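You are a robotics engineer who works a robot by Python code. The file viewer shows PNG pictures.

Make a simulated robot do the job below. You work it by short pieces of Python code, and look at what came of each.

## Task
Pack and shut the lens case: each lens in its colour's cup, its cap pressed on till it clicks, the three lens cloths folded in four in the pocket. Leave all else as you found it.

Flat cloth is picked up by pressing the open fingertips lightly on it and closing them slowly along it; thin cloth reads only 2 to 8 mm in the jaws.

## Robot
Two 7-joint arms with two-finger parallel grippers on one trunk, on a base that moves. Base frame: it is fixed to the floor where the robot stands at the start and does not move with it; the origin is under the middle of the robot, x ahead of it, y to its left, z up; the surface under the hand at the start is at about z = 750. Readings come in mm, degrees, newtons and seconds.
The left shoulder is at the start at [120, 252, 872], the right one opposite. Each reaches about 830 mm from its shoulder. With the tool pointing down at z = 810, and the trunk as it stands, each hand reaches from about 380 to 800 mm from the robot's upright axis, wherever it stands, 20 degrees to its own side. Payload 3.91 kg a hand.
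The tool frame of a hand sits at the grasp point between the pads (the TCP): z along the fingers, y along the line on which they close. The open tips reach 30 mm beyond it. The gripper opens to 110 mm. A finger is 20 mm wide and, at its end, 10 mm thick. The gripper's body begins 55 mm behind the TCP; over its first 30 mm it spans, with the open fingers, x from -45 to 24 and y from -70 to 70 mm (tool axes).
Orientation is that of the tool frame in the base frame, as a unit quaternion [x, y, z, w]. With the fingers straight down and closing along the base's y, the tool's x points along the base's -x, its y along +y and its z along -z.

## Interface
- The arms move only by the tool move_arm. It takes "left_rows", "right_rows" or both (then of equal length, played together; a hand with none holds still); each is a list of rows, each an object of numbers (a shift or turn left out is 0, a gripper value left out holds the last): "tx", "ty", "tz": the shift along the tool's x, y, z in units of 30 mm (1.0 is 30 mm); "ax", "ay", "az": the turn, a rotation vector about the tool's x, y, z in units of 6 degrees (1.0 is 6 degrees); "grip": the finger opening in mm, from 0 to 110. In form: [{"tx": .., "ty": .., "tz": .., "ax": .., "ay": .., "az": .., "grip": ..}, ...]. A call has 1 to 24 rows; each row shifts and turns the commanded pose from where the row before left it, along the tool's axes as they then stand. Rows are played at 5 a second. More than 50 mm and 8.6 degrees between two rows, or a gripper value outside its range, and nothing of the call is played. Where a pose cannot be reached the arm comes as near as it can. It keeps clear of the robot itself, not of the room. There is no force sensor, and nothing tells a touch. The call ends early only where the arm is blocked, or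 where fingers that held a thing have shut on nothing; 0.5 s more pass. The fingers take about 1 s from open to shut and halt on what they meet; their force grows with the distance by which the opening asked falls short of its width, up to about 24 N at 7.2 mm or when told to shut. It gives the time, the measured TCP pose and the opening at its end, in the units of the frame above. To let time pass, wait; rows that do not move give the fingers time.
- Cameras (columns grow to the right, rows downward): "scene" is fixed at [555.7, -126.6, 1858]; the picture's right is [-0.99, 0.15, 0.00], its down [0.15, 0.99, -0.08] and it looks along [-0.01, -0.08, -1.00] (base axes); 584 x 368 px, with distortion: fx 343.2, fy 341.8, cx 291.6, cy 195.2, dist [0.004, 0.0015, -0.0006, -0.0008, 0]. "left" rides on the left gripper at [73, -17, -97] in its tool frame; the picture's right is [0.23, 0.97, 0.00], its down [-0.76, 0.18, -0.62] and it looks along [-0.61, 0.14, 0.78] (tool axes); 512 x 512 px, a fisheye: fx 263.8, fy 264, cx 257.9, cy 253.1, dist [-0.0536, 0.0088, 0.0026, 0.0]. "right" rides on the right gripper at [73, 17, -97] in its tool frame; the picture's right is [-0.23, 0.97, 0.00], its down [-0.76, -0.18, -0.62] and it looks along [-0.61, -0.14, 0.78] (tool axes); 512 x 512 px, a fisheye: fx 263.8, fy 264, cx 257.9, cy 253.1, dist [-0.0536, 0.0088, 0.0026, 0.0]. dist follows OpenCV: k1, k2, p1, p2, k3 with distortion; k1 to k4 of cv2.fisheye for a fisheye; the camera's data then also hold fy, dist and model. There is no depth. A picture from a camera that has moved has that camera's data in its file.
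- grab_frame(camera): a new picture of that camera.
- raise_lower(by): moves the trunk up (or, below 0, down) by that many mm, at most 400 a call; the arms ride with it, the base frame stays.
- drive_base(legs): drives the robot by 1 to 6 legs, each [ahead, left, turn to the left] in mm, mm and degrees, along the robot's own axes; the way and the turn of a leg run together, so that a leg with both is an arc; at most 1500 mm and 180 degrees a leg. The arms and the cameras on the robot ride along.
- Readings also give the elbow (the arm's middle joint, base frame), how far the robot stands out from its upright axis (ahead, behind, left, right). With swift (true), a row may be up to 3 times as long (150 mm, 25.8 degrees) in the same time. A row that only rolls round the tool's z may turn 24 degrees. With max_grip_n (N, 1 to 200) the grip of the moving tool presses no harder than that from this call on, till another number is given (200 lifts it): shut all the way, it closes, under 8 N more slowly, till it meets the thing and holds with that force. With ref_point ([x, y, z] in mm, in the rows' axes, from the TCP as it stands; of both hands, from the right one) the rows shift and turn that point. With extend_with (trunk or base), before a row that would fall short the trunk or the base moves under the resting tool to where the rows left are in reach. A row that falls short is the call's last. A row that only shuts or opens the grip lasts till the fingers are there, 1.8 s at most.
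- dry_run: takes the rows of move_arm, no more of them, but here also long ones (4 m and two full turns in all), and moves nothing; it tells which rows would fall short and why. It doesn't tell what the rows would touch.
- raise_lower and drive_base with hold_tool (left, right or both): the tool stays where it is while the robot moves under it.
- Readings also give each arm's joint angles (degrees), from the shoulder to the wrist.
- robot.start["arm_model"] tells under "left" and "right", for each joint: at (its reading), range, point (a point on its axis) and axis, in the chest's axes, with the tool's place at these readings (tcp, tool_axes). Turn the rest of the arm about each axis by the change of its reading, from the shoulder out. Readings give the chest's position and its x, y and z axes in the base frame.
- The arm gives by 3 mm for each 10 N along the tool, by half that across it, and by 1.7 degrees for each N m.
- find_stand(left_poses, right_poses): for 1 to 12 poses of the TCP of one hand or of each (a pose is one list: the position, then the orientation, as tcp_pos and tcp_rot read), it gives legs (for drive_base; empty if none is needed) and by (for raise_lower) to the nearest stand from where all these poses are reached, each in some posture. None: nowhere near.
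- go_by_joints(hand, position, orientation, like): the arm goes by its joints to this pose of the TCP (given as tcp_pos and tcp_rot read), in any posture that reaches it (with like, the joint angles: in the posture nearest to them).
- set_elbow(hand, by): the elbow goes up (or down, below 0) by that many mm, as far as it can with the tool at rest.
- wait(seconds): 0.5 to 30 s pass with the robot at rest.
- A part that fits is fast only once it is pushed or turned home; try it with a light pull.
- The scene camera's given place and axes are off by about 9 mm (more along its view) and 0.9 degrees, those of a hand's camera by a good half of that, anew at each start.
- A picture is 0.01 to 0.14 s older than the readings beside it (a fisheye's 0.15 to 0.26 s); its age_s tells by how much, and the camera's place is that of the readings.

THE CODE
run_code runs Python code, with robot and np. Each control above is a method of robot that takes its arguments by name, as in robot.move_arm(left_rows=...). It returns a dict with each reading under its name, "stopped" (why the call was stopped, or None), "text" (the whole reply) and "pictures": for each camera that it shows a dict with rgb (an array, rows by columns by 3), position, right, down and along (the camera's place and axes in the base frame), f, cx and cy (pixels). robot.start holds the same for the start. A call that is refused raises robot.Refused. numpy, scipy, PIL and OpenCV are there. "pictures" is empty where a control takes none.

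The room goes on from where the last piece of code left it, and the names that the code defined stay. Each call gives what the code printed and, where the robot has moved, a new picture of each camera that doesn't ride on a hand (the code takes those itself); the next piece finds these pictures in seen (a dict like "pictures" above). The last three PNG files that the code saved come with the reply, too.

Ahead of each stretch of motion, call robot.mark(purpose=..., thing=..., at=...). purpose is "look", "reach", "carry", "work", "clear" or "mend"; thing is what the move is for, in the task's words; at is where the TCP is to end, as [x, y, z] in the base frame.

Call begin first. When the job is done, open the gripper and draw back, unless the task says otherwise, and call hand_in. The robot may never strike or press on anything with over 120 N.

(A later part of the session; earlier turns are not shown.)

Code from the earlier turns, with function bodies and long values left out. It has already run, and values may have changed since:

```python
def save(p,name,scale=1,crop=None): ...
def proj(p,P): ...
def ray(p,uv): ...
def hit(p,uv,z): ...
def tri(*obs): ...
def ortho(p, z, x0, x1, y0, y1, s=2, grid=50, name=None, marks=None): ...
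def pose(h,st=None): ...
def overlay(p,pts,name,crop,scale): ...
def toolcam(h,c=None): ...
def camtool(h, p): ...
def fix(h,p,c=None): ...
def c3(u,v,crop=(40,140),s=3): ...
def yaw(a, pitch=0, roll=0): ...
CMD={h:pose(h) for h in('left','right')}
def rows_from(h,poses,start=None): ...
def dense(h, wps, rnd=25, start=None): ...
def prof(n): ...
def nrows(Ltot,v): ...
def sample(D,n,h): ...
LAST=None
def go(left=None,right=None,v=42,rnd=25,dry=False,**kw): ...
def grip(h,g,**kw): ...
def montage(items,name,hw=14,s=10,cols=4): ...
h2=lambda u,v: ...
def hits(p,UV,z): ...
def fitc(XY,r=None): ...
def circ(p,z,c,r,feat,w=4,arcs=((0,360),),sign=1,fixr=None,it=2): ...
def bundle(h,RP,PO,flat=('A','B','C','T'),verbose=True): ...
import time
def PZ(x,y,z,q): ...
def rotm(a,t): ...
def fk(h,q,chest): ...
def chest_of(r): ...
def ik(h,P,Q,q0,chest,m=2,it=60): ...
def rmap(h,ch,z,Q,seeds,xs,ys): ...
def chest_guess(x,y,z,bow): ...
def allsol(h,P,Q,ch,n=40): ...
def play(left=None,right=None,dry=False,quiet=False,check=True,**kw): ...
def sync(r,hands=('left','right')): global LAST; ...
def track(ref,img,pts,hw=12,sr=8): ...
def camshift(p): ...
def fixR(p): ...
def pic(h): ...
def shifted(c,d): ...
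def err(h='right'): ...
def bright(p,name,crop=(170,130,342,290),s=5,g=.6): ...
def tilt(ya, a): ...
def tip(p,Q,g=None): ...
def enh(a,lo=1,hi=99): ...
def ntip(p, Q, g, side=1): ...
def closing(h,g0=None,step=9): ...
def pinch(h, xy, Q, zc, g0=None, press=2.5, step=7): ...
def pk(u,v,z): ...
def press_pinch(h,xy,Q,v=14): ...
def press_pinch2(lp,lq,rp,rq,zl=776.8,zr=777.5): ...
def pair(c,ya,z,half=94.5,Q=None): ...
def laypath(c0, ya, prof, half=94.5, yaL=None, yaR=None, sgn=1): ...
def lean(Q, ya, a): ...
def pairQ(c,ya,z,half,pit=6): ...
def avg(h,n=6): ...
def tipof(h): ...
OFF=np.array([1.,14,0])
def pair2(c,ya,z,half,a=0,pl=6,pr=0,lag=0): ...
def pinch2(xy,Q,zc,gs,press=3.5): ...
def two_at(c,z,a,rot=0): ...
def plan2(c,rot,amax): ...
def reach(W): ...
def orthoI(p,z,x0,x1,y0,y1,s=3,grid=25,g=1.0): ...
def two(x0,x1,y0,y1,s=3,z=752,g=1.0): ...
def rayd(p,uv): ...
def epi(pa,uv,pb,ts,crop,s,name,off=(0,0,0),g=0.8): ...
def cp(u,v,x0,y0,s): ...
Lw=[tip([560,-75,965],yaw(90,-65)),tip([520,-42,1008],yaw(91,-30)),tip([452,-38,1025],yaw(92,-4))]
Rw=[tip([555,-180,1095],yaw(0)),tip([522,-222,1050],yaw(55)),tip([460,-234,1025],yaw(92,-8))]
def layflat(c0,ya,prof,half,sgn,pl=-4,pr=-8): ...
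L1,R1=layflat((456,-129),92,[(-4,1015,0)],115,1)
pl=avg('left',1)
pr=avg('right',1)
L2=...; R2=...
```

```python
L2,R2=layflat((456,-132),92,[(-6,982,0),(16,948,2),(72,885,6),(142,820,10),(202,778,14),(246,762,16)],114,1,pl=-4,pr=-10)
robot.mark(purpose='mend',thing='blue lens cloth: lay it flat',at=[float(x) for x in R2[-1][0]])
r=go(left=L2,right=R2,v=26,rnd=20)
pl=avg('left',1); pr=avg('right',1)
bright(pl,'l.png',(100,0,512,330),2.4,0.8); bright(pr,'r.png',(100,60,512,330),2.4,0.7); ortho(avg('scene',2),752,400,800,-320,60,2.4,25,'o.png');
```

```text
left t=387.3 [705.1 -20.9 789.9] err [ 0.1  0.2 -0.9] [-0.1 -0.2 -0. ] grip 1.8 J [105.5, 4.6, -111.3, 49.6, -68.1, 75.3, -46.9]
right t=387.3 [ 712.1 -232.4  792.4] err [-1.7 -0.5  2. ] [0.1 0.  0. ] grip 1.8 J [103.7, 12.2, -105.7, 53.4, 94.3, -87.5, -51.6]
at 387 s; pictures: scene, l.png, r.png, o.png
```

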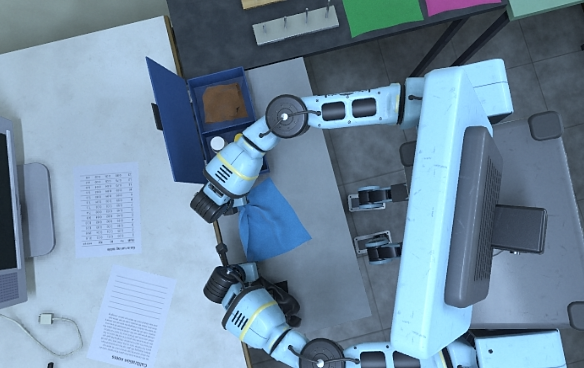

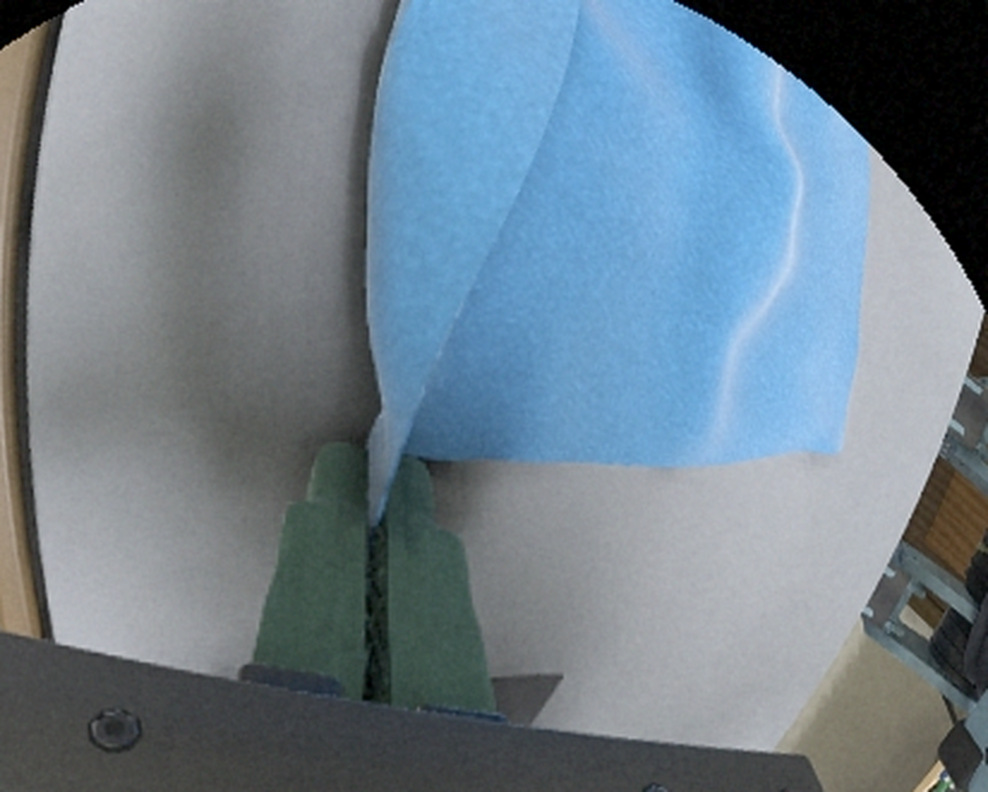

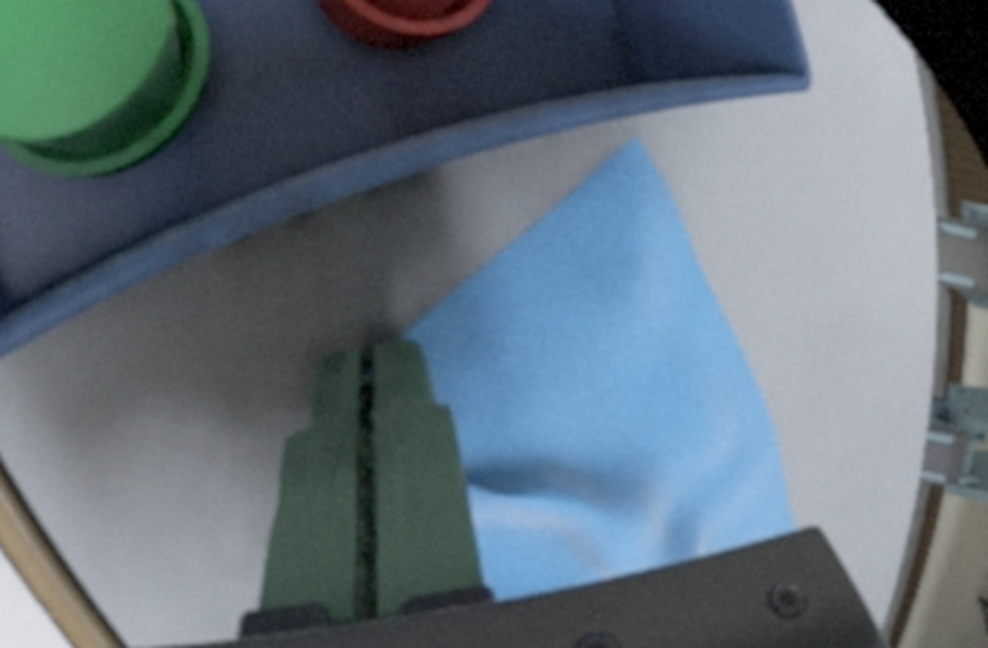

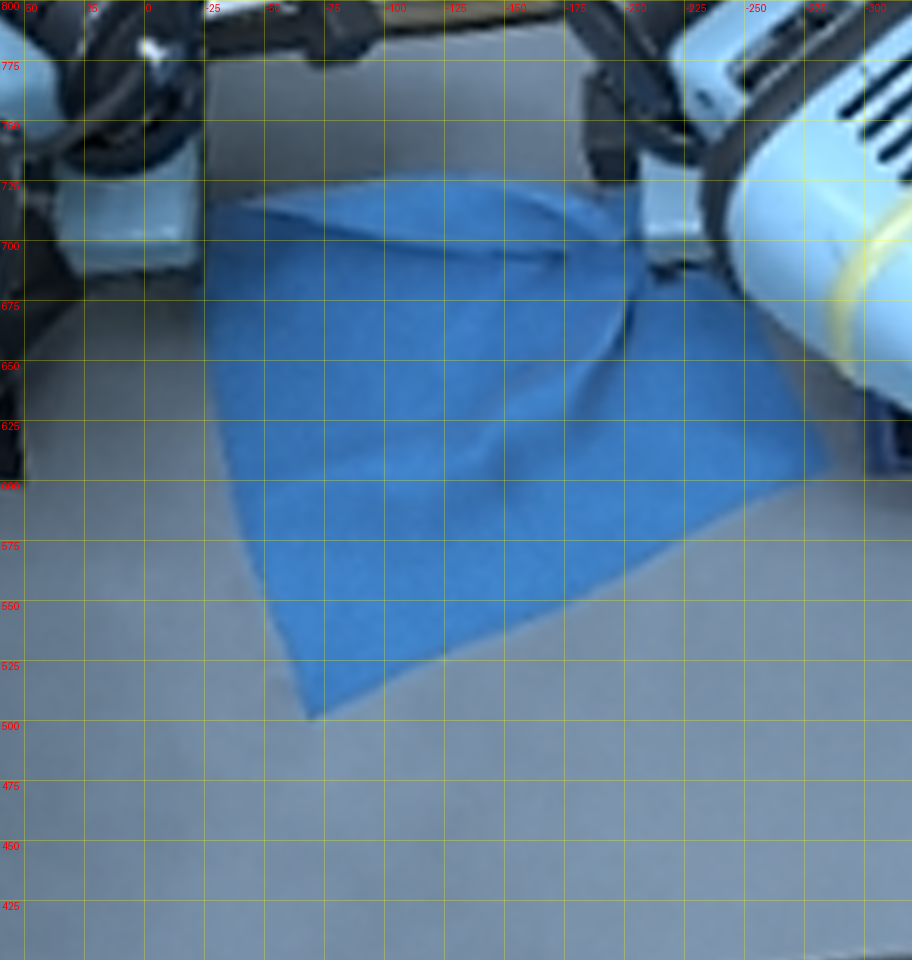

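```python
robot.mark(purpose='clear',thing='blue lens cloth: let go',at=[660,-235,890])
tl=tipof('left'); tr=tipof('right'); Ql=CMD['left'][1]; Qr=CMD['right'][1]
play(left=[(CMD['left'][0],Ql,30)],right=[(CMD['right'][0],Qr,30)],quiet=True)
r=go(left=[tip(tl+[8,6,22],Ql,30),tip(tl+[0,8,70],lean(yaw(92),92,-6),44),tip([640,-10,865],yaw(100),44)],
     right=[tip(tr+[12,-4,22],Qr,30),tip(tr+[4,-2,70],lean(yaw(90),92,-6),44),tip([690,-225,865],yaw(60),70)],v=36,rnd=12)
pl=avg('left',2); pr=avg('right',3)
bright(pl,'l.png',(60,0,460,300),2.6,0.9); bright(pr,'r.png',(100,100,460,360),3,0.8); ortho(avg('scene',3),752,470,790,-320,30,3,25,'o.png');
```

```text
left t=390.5 [640.4  -8.9 894.3] err [ 0.4  1.1 -0.7] [0.1 0.1 0.2] grip 43.8 J [126.8, 17.4, -117.6, 95.1, -80.0, 65.6, -7.1]
right t=390.5 [ 689.6 -225.4  897.3] err [-0.4 -0.4  2.3] [-0.1 -0.2 -0.1] grip 69.7 J [116.0, 29.9, -102.8, 89.4, 90.8, -77.7, -0.6]
at 390 s; pictures: scene, l.png, r.png, o.png
```

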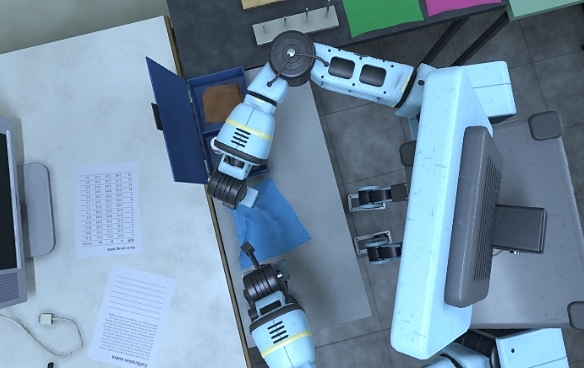

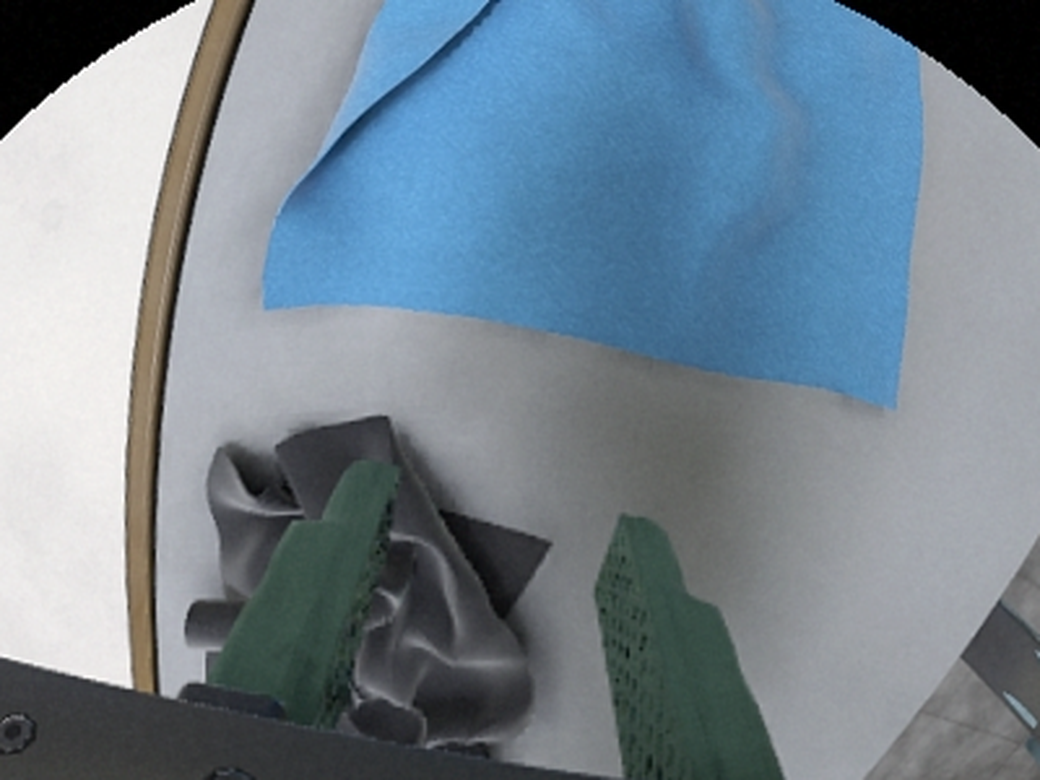

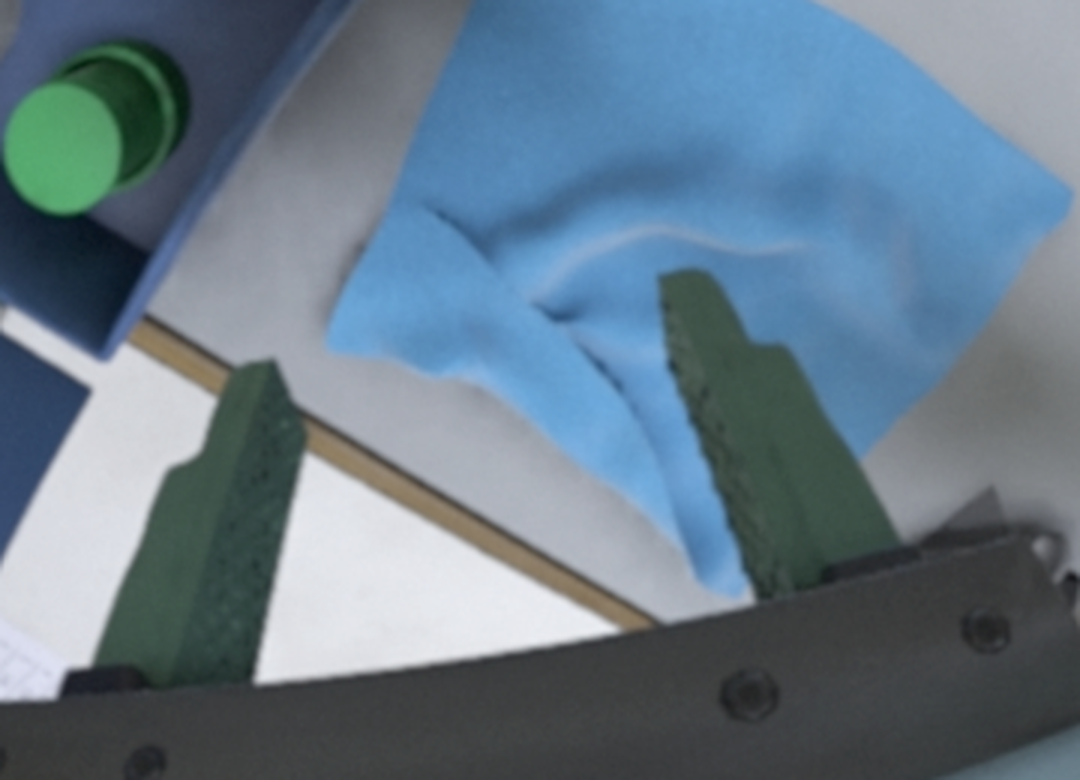

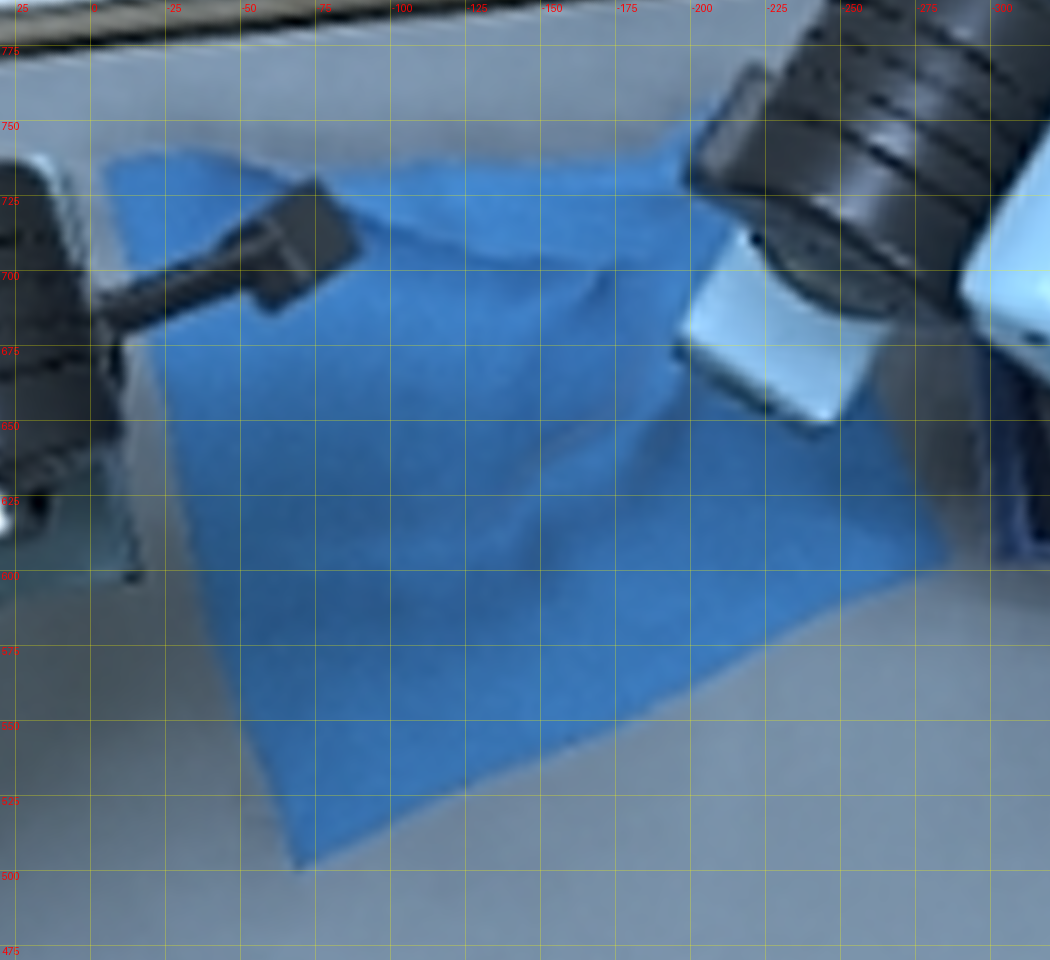

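```python
two(480,800,-310,20,2.2,753,0.9); ortho(pr,753,640,800,-290,-60,5,25,'o2.png'); bright(pr,'r.png',(195,140,365,310),6,1.2)
```

```text
at 390 s; pictures: o.png, o2.png, r.png
```

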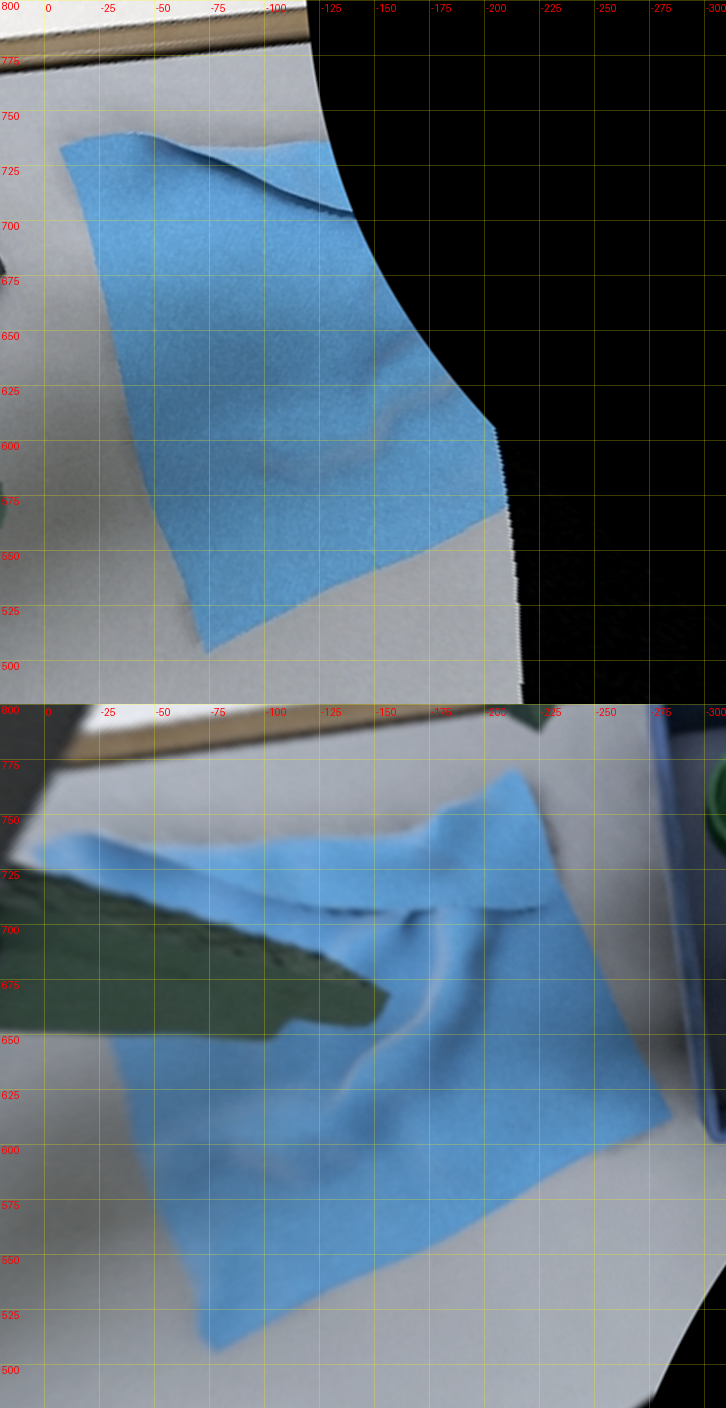

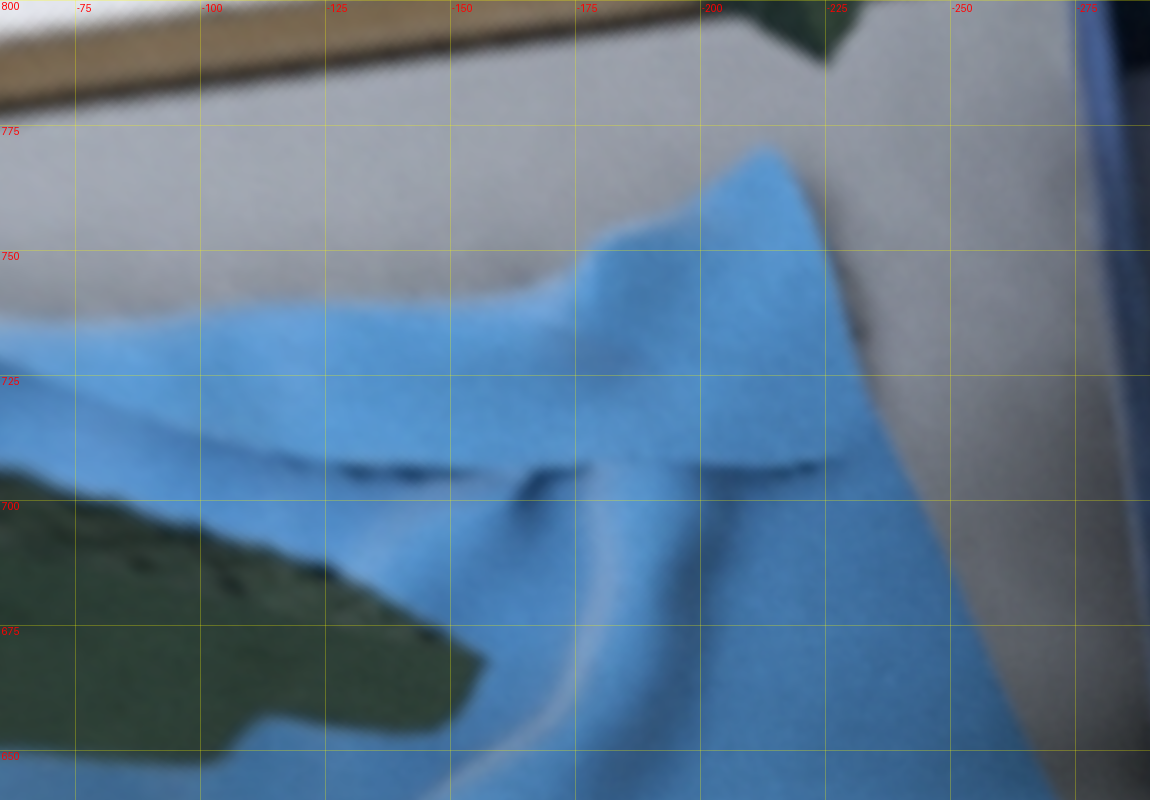

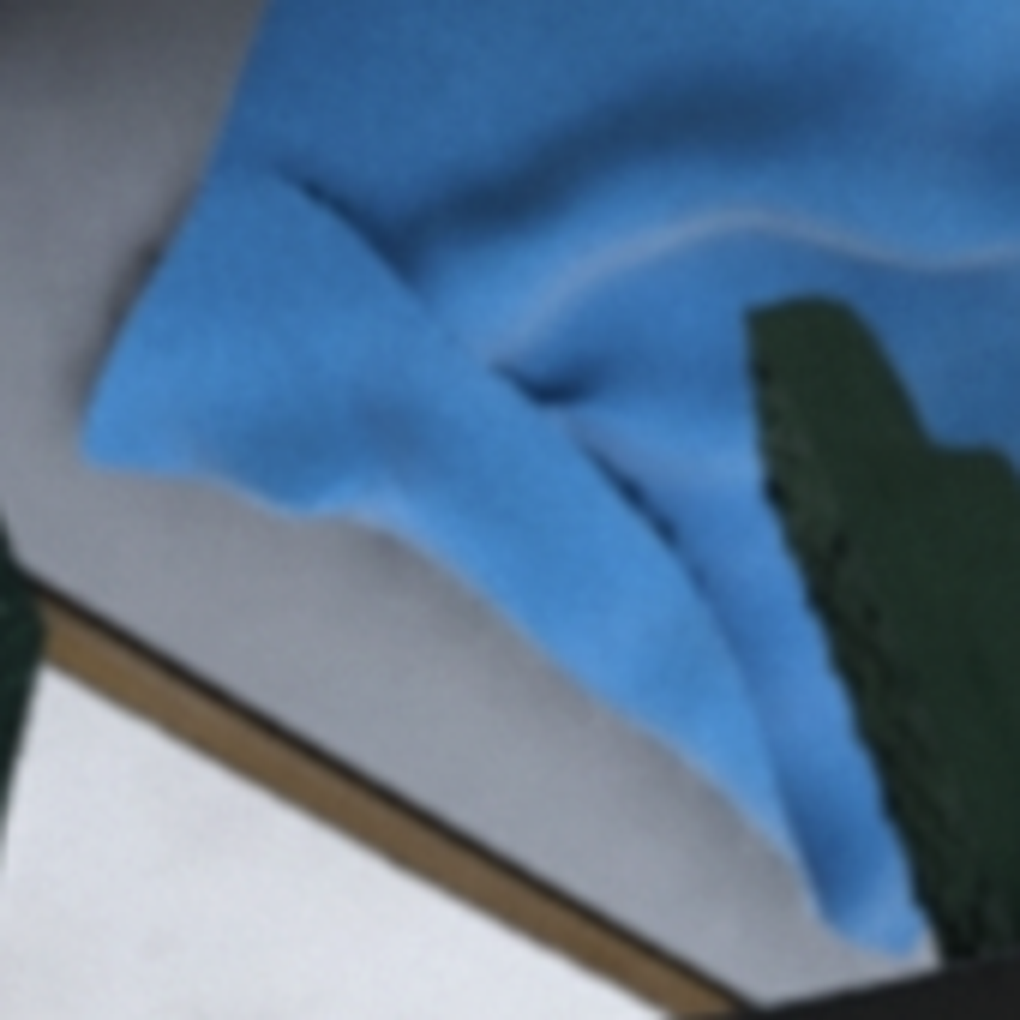

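```python
Q=yaw(10); dd=np.array([np.cos(np.radians(10)),np.sin(np.radians(10)),0]); s0=np.array([682,-179,0])
robot.mark(purpose='mend',thing='blue lens cloth: turn the folded-back corner open',at=[768,-164,800])
r=go(right=[([680,-195,860],yaw(28),64),(s0+[0,0,810],Q,64),(s0+[0,0,781.5],Q,64)],left=[([605,25,894],yaw(102),44),([600,30,894],yaw(102),44)],v=24,rnd=8)
pr=avg('right',3); bright(pr,'r0.png',(100,130,420,330),3.3,1.0)
print(LAST['right_tcp_pos'])
```

```text
left t=394.2 [600.7  30.  892.6] err [ 0.7  0.  -1.4] [ 0.  -0.2  0.2] grip 43.8 J [129.8, 24.6, -121.1, 107.7, -83.8, 62.7, 0.1]
right t=394.2 [ 681.8 -180.3  784. ] err [-0.2 -1.3  2.5] [0.1 0.4 0.1] grip 63.8 J [104.8, 20.5, -106.8, 79.7, 84.0, -68.6, 51.7]
[681.8, -180.3, 784.0]
at 394 s; pictures: scene, r0.png
```

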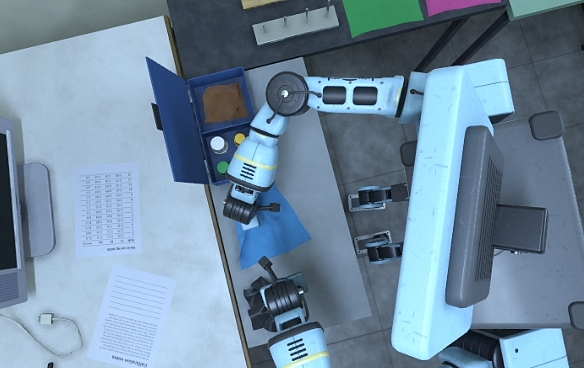

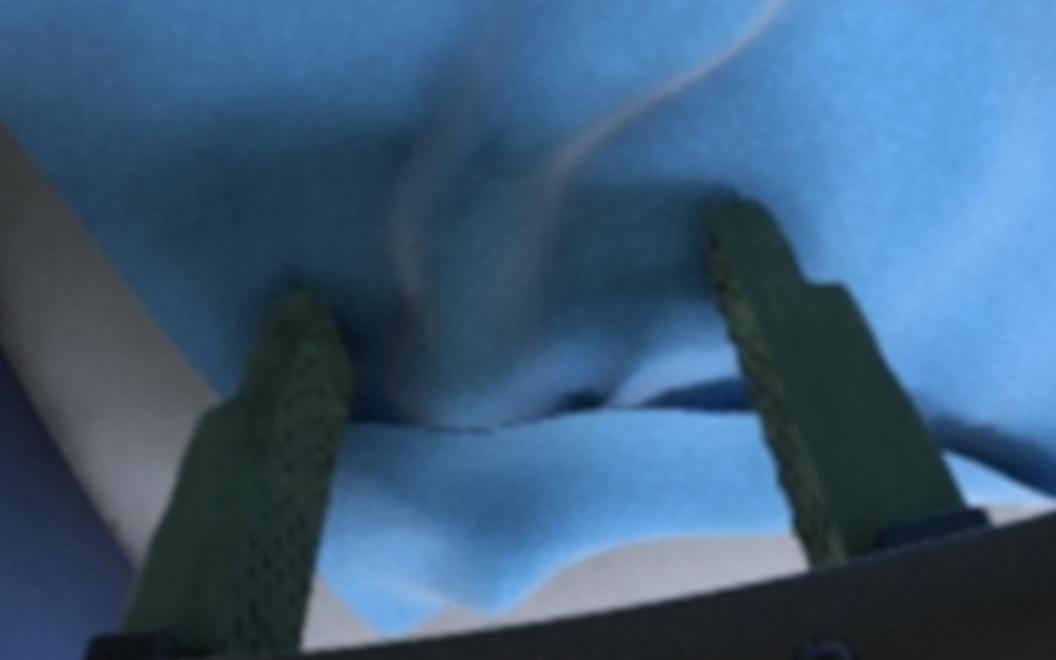

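```python
r=go(right=[(s0+dd*40+[0,0,781.5],Q),(s0+dd*66+[0,0,784],Q),(s0+dd*88+[0,0,800],Q)],v=16,rnd=8)
pr=avg('right',3); bright(pr,'r0.png',(60,60,460,330),2.8,1.0); ortho(pr,753,600,830,-300,-40,4,25,'o2.png');
```

```text
right t=396.2 [ 768.2 -163.8  802.5] err [-0.5 -0.1  2.5] [-0.2  0.2  0.1] grip 63.8 J [103.3, 7.2, -100.9, 48.7, 89.3, -73.4, 32.6]
at 396 s; pictures: scene, r0.png, o2.png
```

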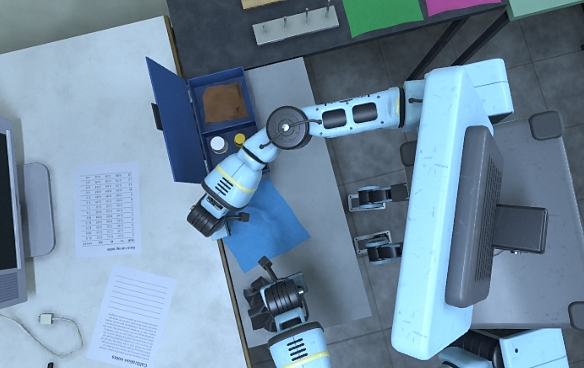

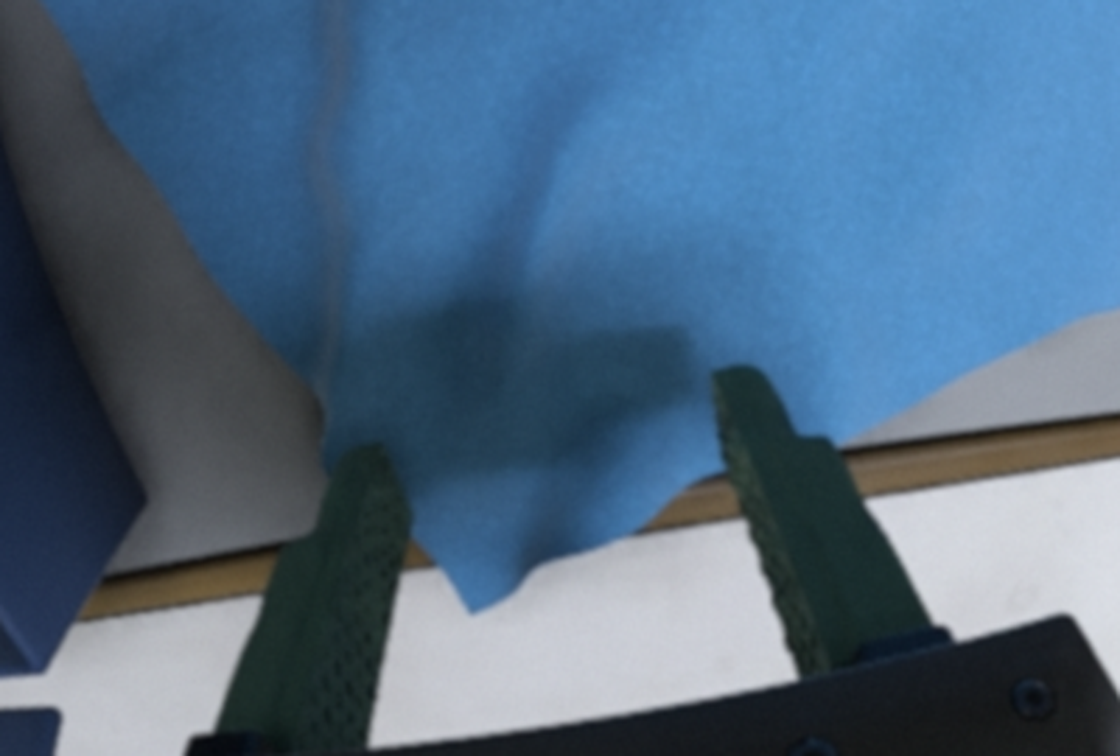

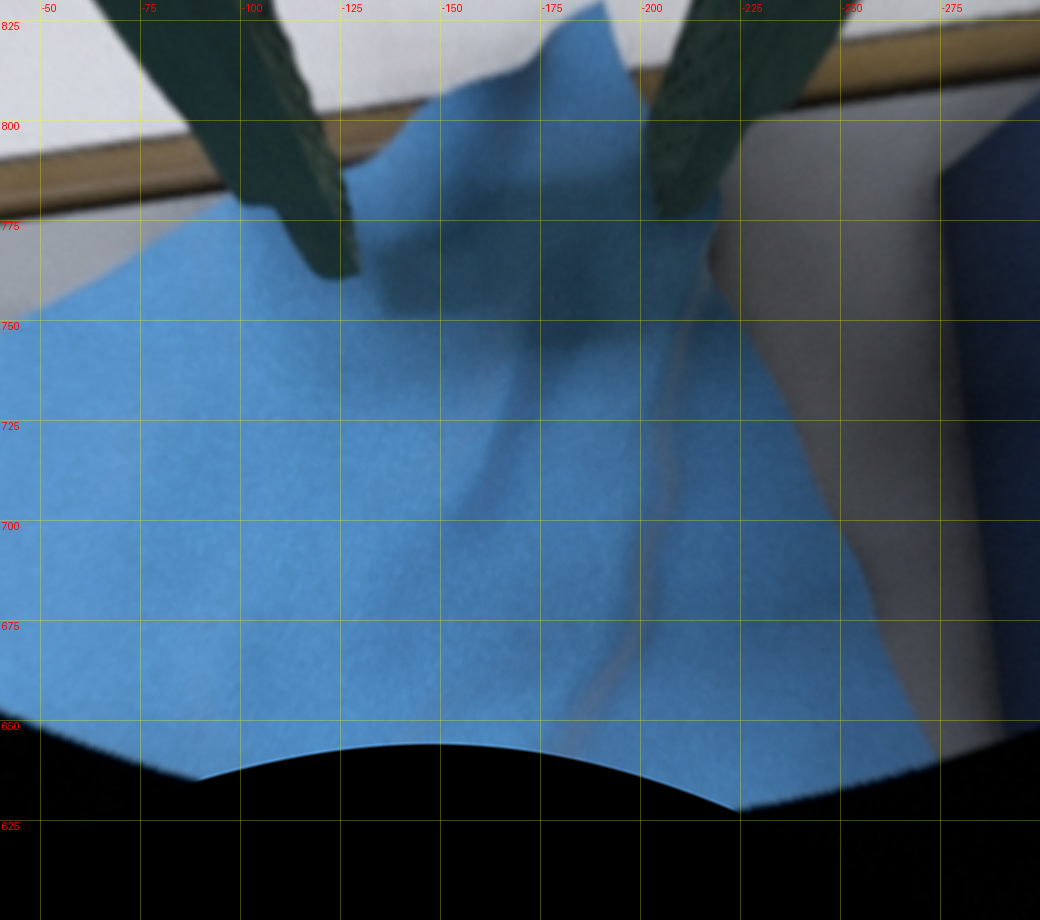

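```python
robot.mark(purpose='reach',thing='blue lens cloth: ends of its midline',at=[719,-220,781])
r=go(right=[([760,-172,835],yaw(20),46),([725,-215,865],yaw(70),46),([719,-222,850],yaw(110),46)],left=[([605,15,892],yaw(104),46),([618,-25,868],yaw(106),46)],v=44,rnd=14)
pl=avg('left',2); pr=avg('right',3); two(480,850,-320,40,2,753,0.9); ortho(avg('scene',3),752,470,850,-320,40,2.4,25,'o2.png');
```

```text
left t=399.9 [618.8 -24.8 867. ] err [ 0.8  0.2 -1. ] [0.1 0.1 0.3] grip 46.9 J [124.9, 14.9, -119.2, 97.2, -83.0, 62.7, 4.3]
right t=399.9 [ 718.6 -223.   852.7] err [-0.4 -1.   2.7] [-0.1  0.1 -0.2] grip 45.8 J [110.8, 25.4, -102.9, 78.5, 89.1, -74.9, -56.1]
at 400 s; pictures: scene, o.png, o2.png
```

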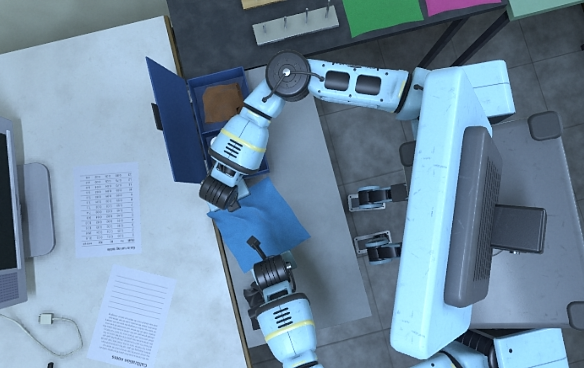

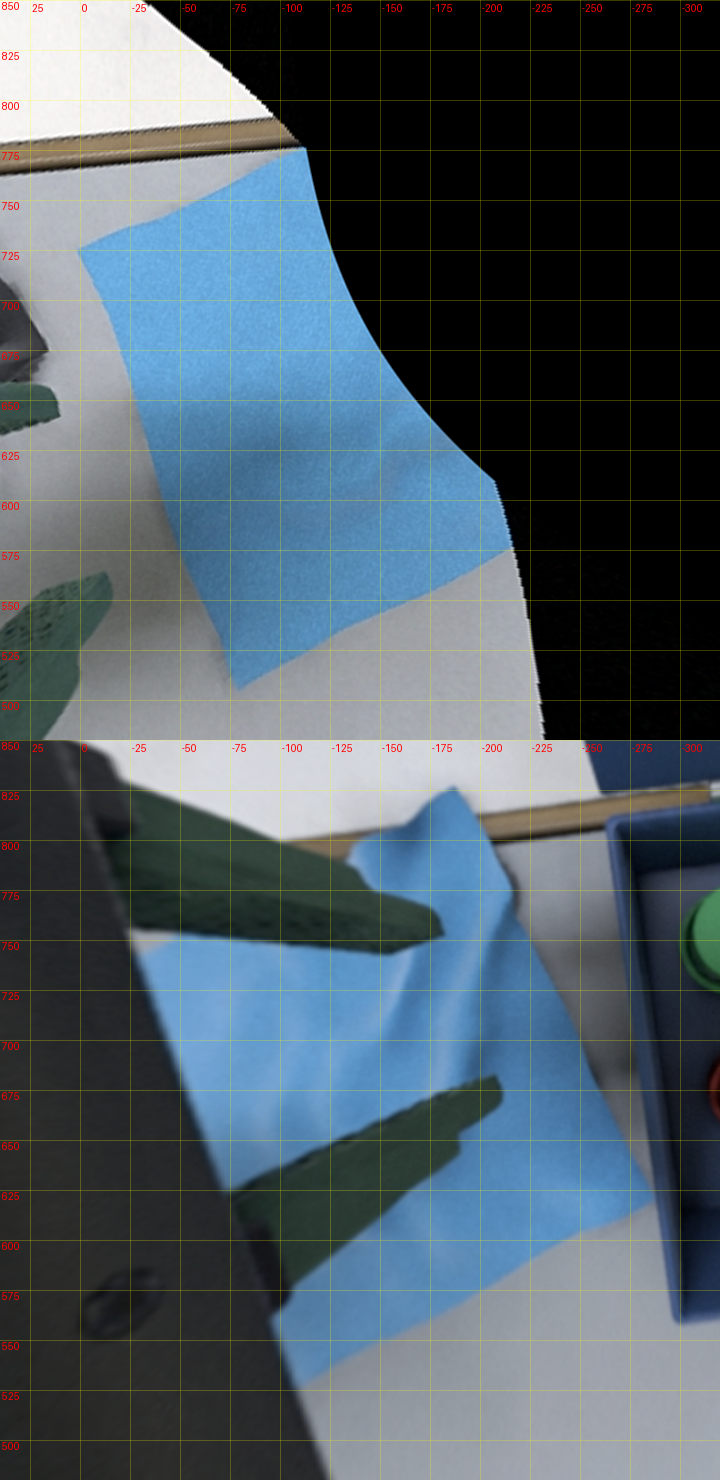

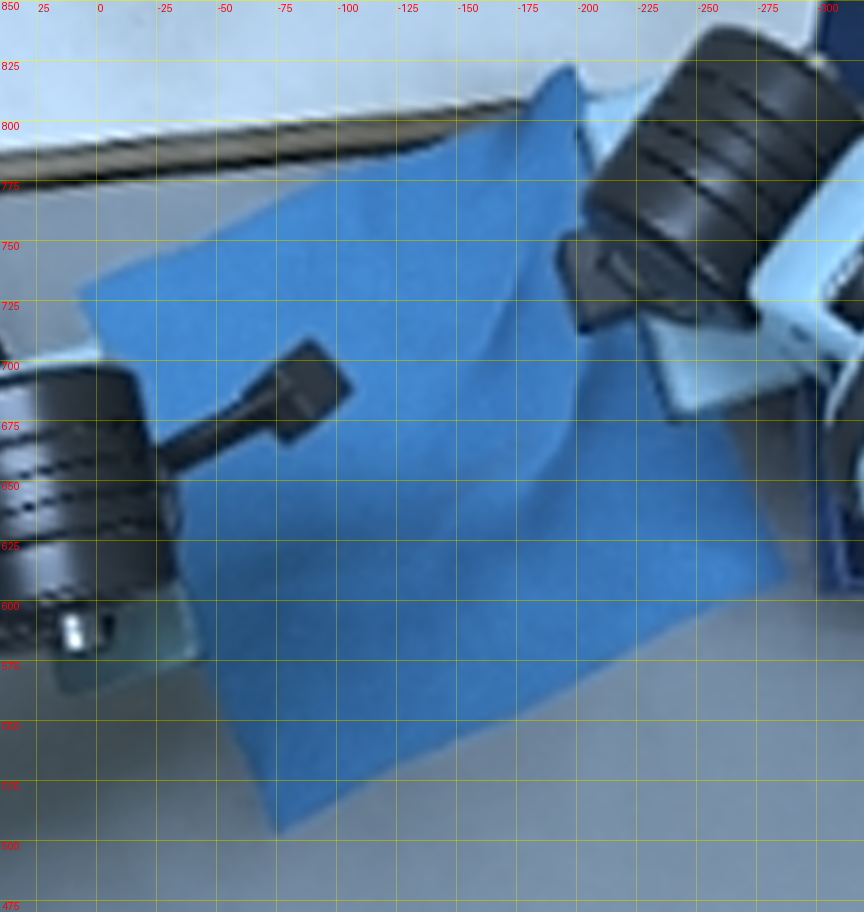

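```python
def pinch_both(lp,lq,rp,rq,gs,zl=776.0,zr=777.5,pl_=2.6,pr_=4.6):
    go(left=[([lp[0],lp[1],806],lq),([lp[0],lp[1],zl],)],right=[([rp[0],rp[1],806],rq),([rp[0],rp[1],zr],)],v=16,rnd=6)
    a,b=LAST['left_tcp_pos'][2],LAST['right_tcp_pos'][2]
    assert a>zl+0.3 and b>zr+3.2,'no contact'
    return play(left=pinch2(lp,lq,a,gs,pl_),right=pinch2(rp,rq,b,gs,pr_))
r=pinch_both([620,-55],yaw(107),[719.6,-215.7],yaw(115),[38,30,22,14,0])
pl=avg('left',2); pr=avg('right',2); bright(pl,'l.png',(60,40,460,300),2.5,0.9); bright(pr,'r.png',(60,60,460,330),2.5,0.9)
```

```text
left t=402.1 [621.  -54.9 778.5] err [1.  0.1 2.5] [0.  0.4 0.1] grip 46.2 J [114.5, 6.8, -123.0, 85.4, -87.2, 57.1, 4.9]
right t=402.1 [ 718.5 -217.   780.5] err [-1.1 -1.3  3. ] [-0.   0.2 -0.1] grip 45.8 J [103.9, 21.4, -105.2, 71.0, 86.2, -68.7, -63.2]
Traceback (most recent call last):
  File "code161", line 6, in <module>
    r=pinch_both([620,-55],yaw(107),[719.6,-215.7],yaw(115),[38,30,22,14,0])
  File "code161", line 4, in pinch_both
    assert a>zl+0.3 and b>zr+3.2,'no contact'
           ^^^^^^^^^^^^^^^^^^^^^
AssertionError: no contact
at 402 s; pictures: scene
```

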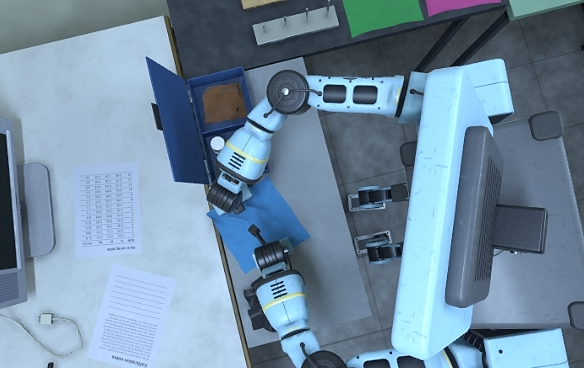

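```python
lp,lq,rp,rq=[620,-55],yaw(107),[720,-215.2],yaw(115)
r=play(right=[(np.array([rp[0],rp[1],775.2]),rq,None)])
b=LAST['right_tcp_pos'][2]; assert b-775.2>4.0
gs=[38,30,22,14,0]
r=play(left=pinch2(lp,lq,778.5,gs,2.2),right=pinch2(rp,rq,b,gs,4.8))
pl=avg('left',2); pr=avg('right',2); bright(pl,'l.png',(60,40,460,300),2.5,0.9); bright(pr,'r.png',(60,60,460,330),2.5,0.9)
```

```text
right t=402.7 [ 719.5 -215.9  780.2] err [-0.5 -0.7  5. ] [-0.1  0.1 -0.1] grip 45.5 J [103.8, 21.2, -105.2, 70.7, 86.1, -68.6, -63.2]
left t=409.6 [621.5 -54.5 778.3] err [1.5 0.5 2. ] [ 0.1 -0.1  0.2] grip 3.1 J [114.6, 6.9, -123.2, 85.8, -87.8, 56.9, 5.6]
right t=409.6 [ 719.8 -215.7  780.1] err [-0.2 -0.5  4.7] [-0.  -0.3  0. ] grip 2.2 J [103.8, 21.3, -105.1, 71.0, 85.7, -68.4, -63.0]
at 410 s; pictures: scene, l.png, r.png
```

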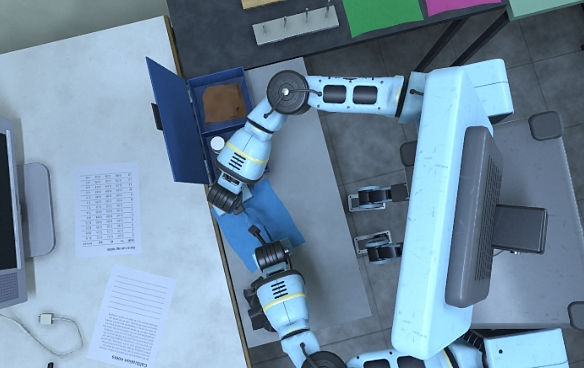

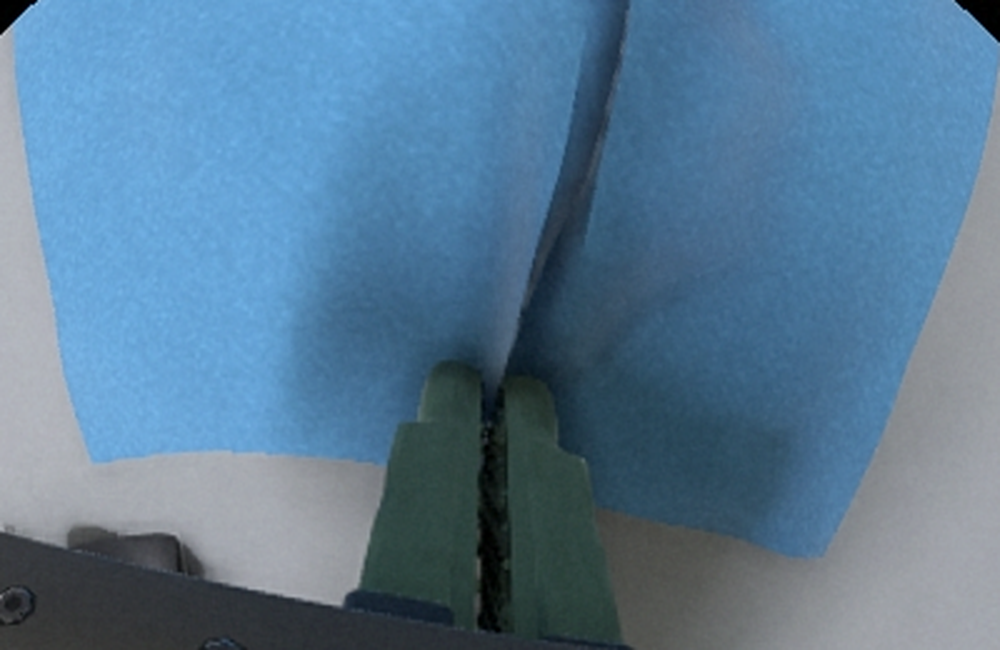

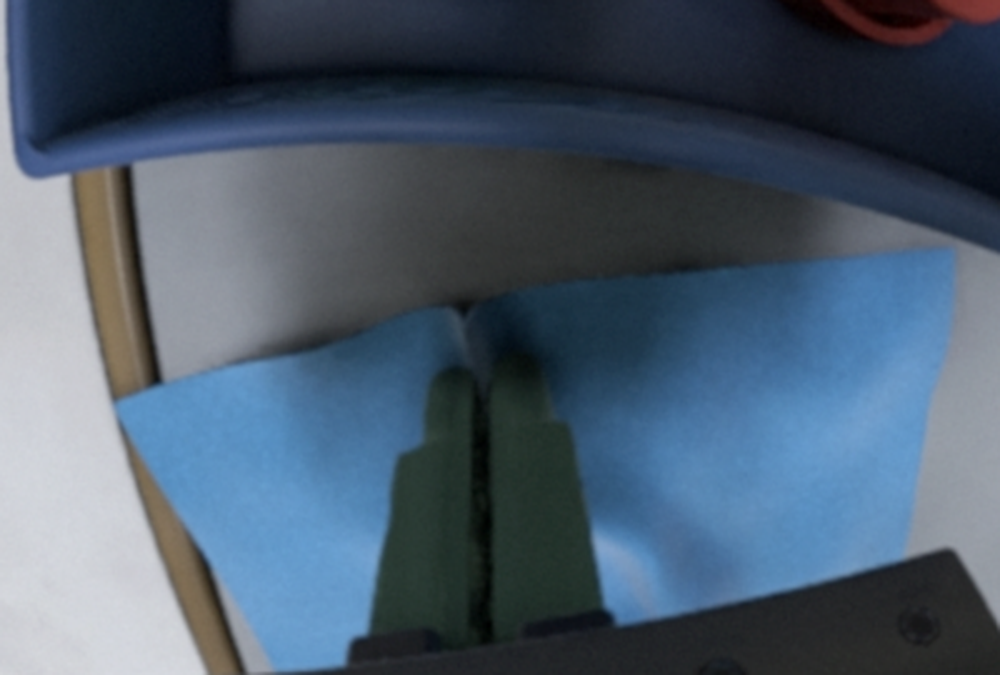

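```python
def pair3(c,ya,z,half,a=0,dl=0,dr=0):
    l,r=pair(c,ya,z,half)
    return tip(l-OFF,lean(yaw(ya+dl),ya,a)),tip(r,lean(yaw(ya+dr),ya,a))
tl=tipof('left')+OFF; tr=tipof('right'); c0=(tl+tr)/2; hf=np.linalg.norm((tl-tr)[:2])/2; ya0=np.degrees(np.arctan2(*(tl-tr)[[1,0]])); print(c0,hf,ya0)
W=[pair3(c0[:2],ya0,775,hf,0,107-ya0,115-ya0),pair3(c0[:2]+[-3,0],ya0-4,830,100,0,-8,-3),pair3((660,-127),104,885,99.5,0,-3,-1),pair3((655,-127),94,898,99.5)]
robot.mark(purpose='work',thing='blue lens cloth: first fold, lift by its midline',at=[float(x) for x in W[-1][1][0]])
r=go(left=[w[0] for w in W],right=[w[1] for w in W],v=26,rnd=20)
pl=avg('left',1); pr=avg('right',1); bright(pl,'l.png',(150,0,400,260),3,0.9); bright(pr,'r.png',(150,80,400,300),3,0.8)
```

```text
[ 670.5  -128.1   745.85] 100.18313231278007 119.61010132879031
left t=412.0 [647.6 -41.4 927.4] err [ 0.5  0.3 -0.6] [-0.2 -0.   0.2] grip 2.4 J [128.2, 13.4, -113.7, 90.8, -76.7, 69.6, -13.4]
right t=412.0 [ 661.2 -226.7  931.4] err [-0.7 -0.4  3.4] [-0.  -0.  -0.1] grip 2.2 J [119.2, 33.4, -101.1, 97.8, 92.2, -80.8, -30.0]
at 413 s; pictures: scene, l.png, r.png
```

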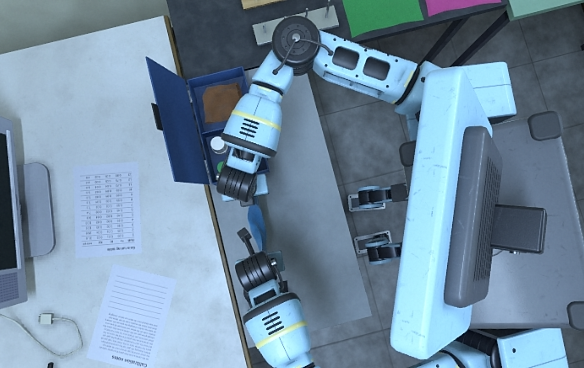

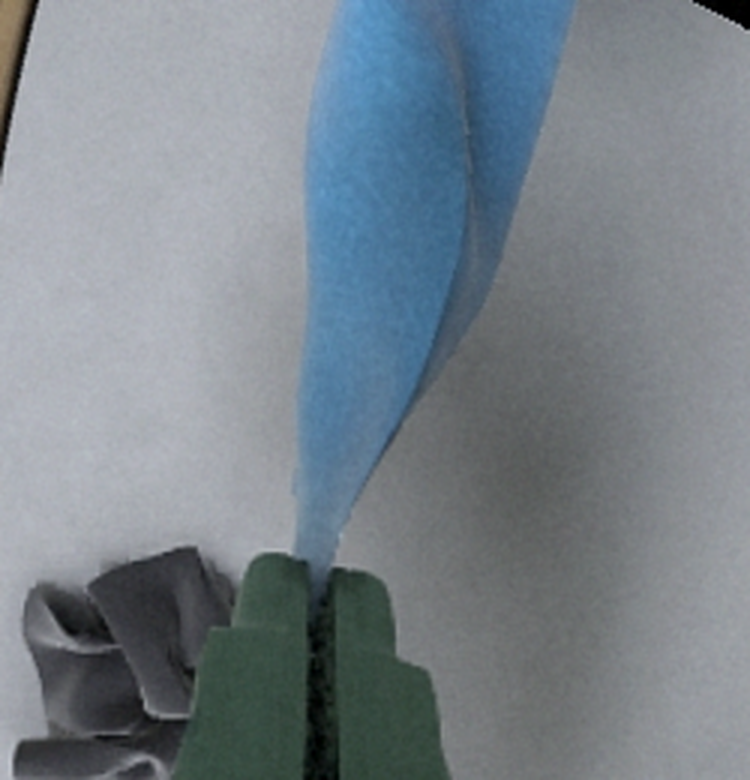

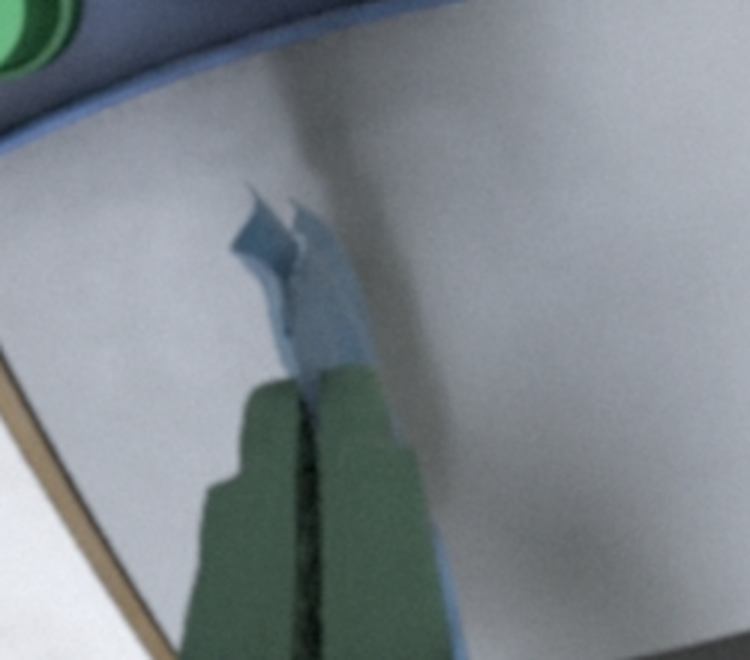

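```python
YA=94; nn=np.array([-np.sin(np.radians(YA)),np.cos(np.radians(YA))]); c=np.array((655,-127))
W=[pair3(c+d*nn,YA,z,101,a) for d,z,a in [(4,868,0),(22,841,4),(60,804,11),(103,775,17),(143,761,20)]]
robot.mark(purpose='work',thing='blue lens cloth: first fold, lay it down doubled',at=[float(x) for x in W[-1][1][0]])
r=go(left=[w[0] for w in W],right=[w[1] for w in W],v=22,rnd=20)
pl=avg('left',1); pr=avg('right',1); bright(pl,'l.png',(60,0,400,260),2.6,0.9); bright(pr,'r.png',(60,120,400,330),2.6,0.8); ortho(avg('scene',2),752,450,700,-290,30,3,25,'o.png');
```

```text
left t=415.5 [494.3 -51.2 788.4] err [ 0.2 -0.3 -0.8] [0.1 0.1 0.3] grip 2.2 J [117.7, 2.0, -129.6, 119.9, -126.6, 68.2, 45.7]
right t=415.5 [ 508.4 -238.9  792.5] err [-0.8 -0.5  3.3] [0.1 0.1 0.1] grip 2.2 J [101.0, 42.5, -116.1, 132.9, 36.3, -74.9, 9.8]
at 416 s; pictures: scene, l.png, r.png, o.png
```

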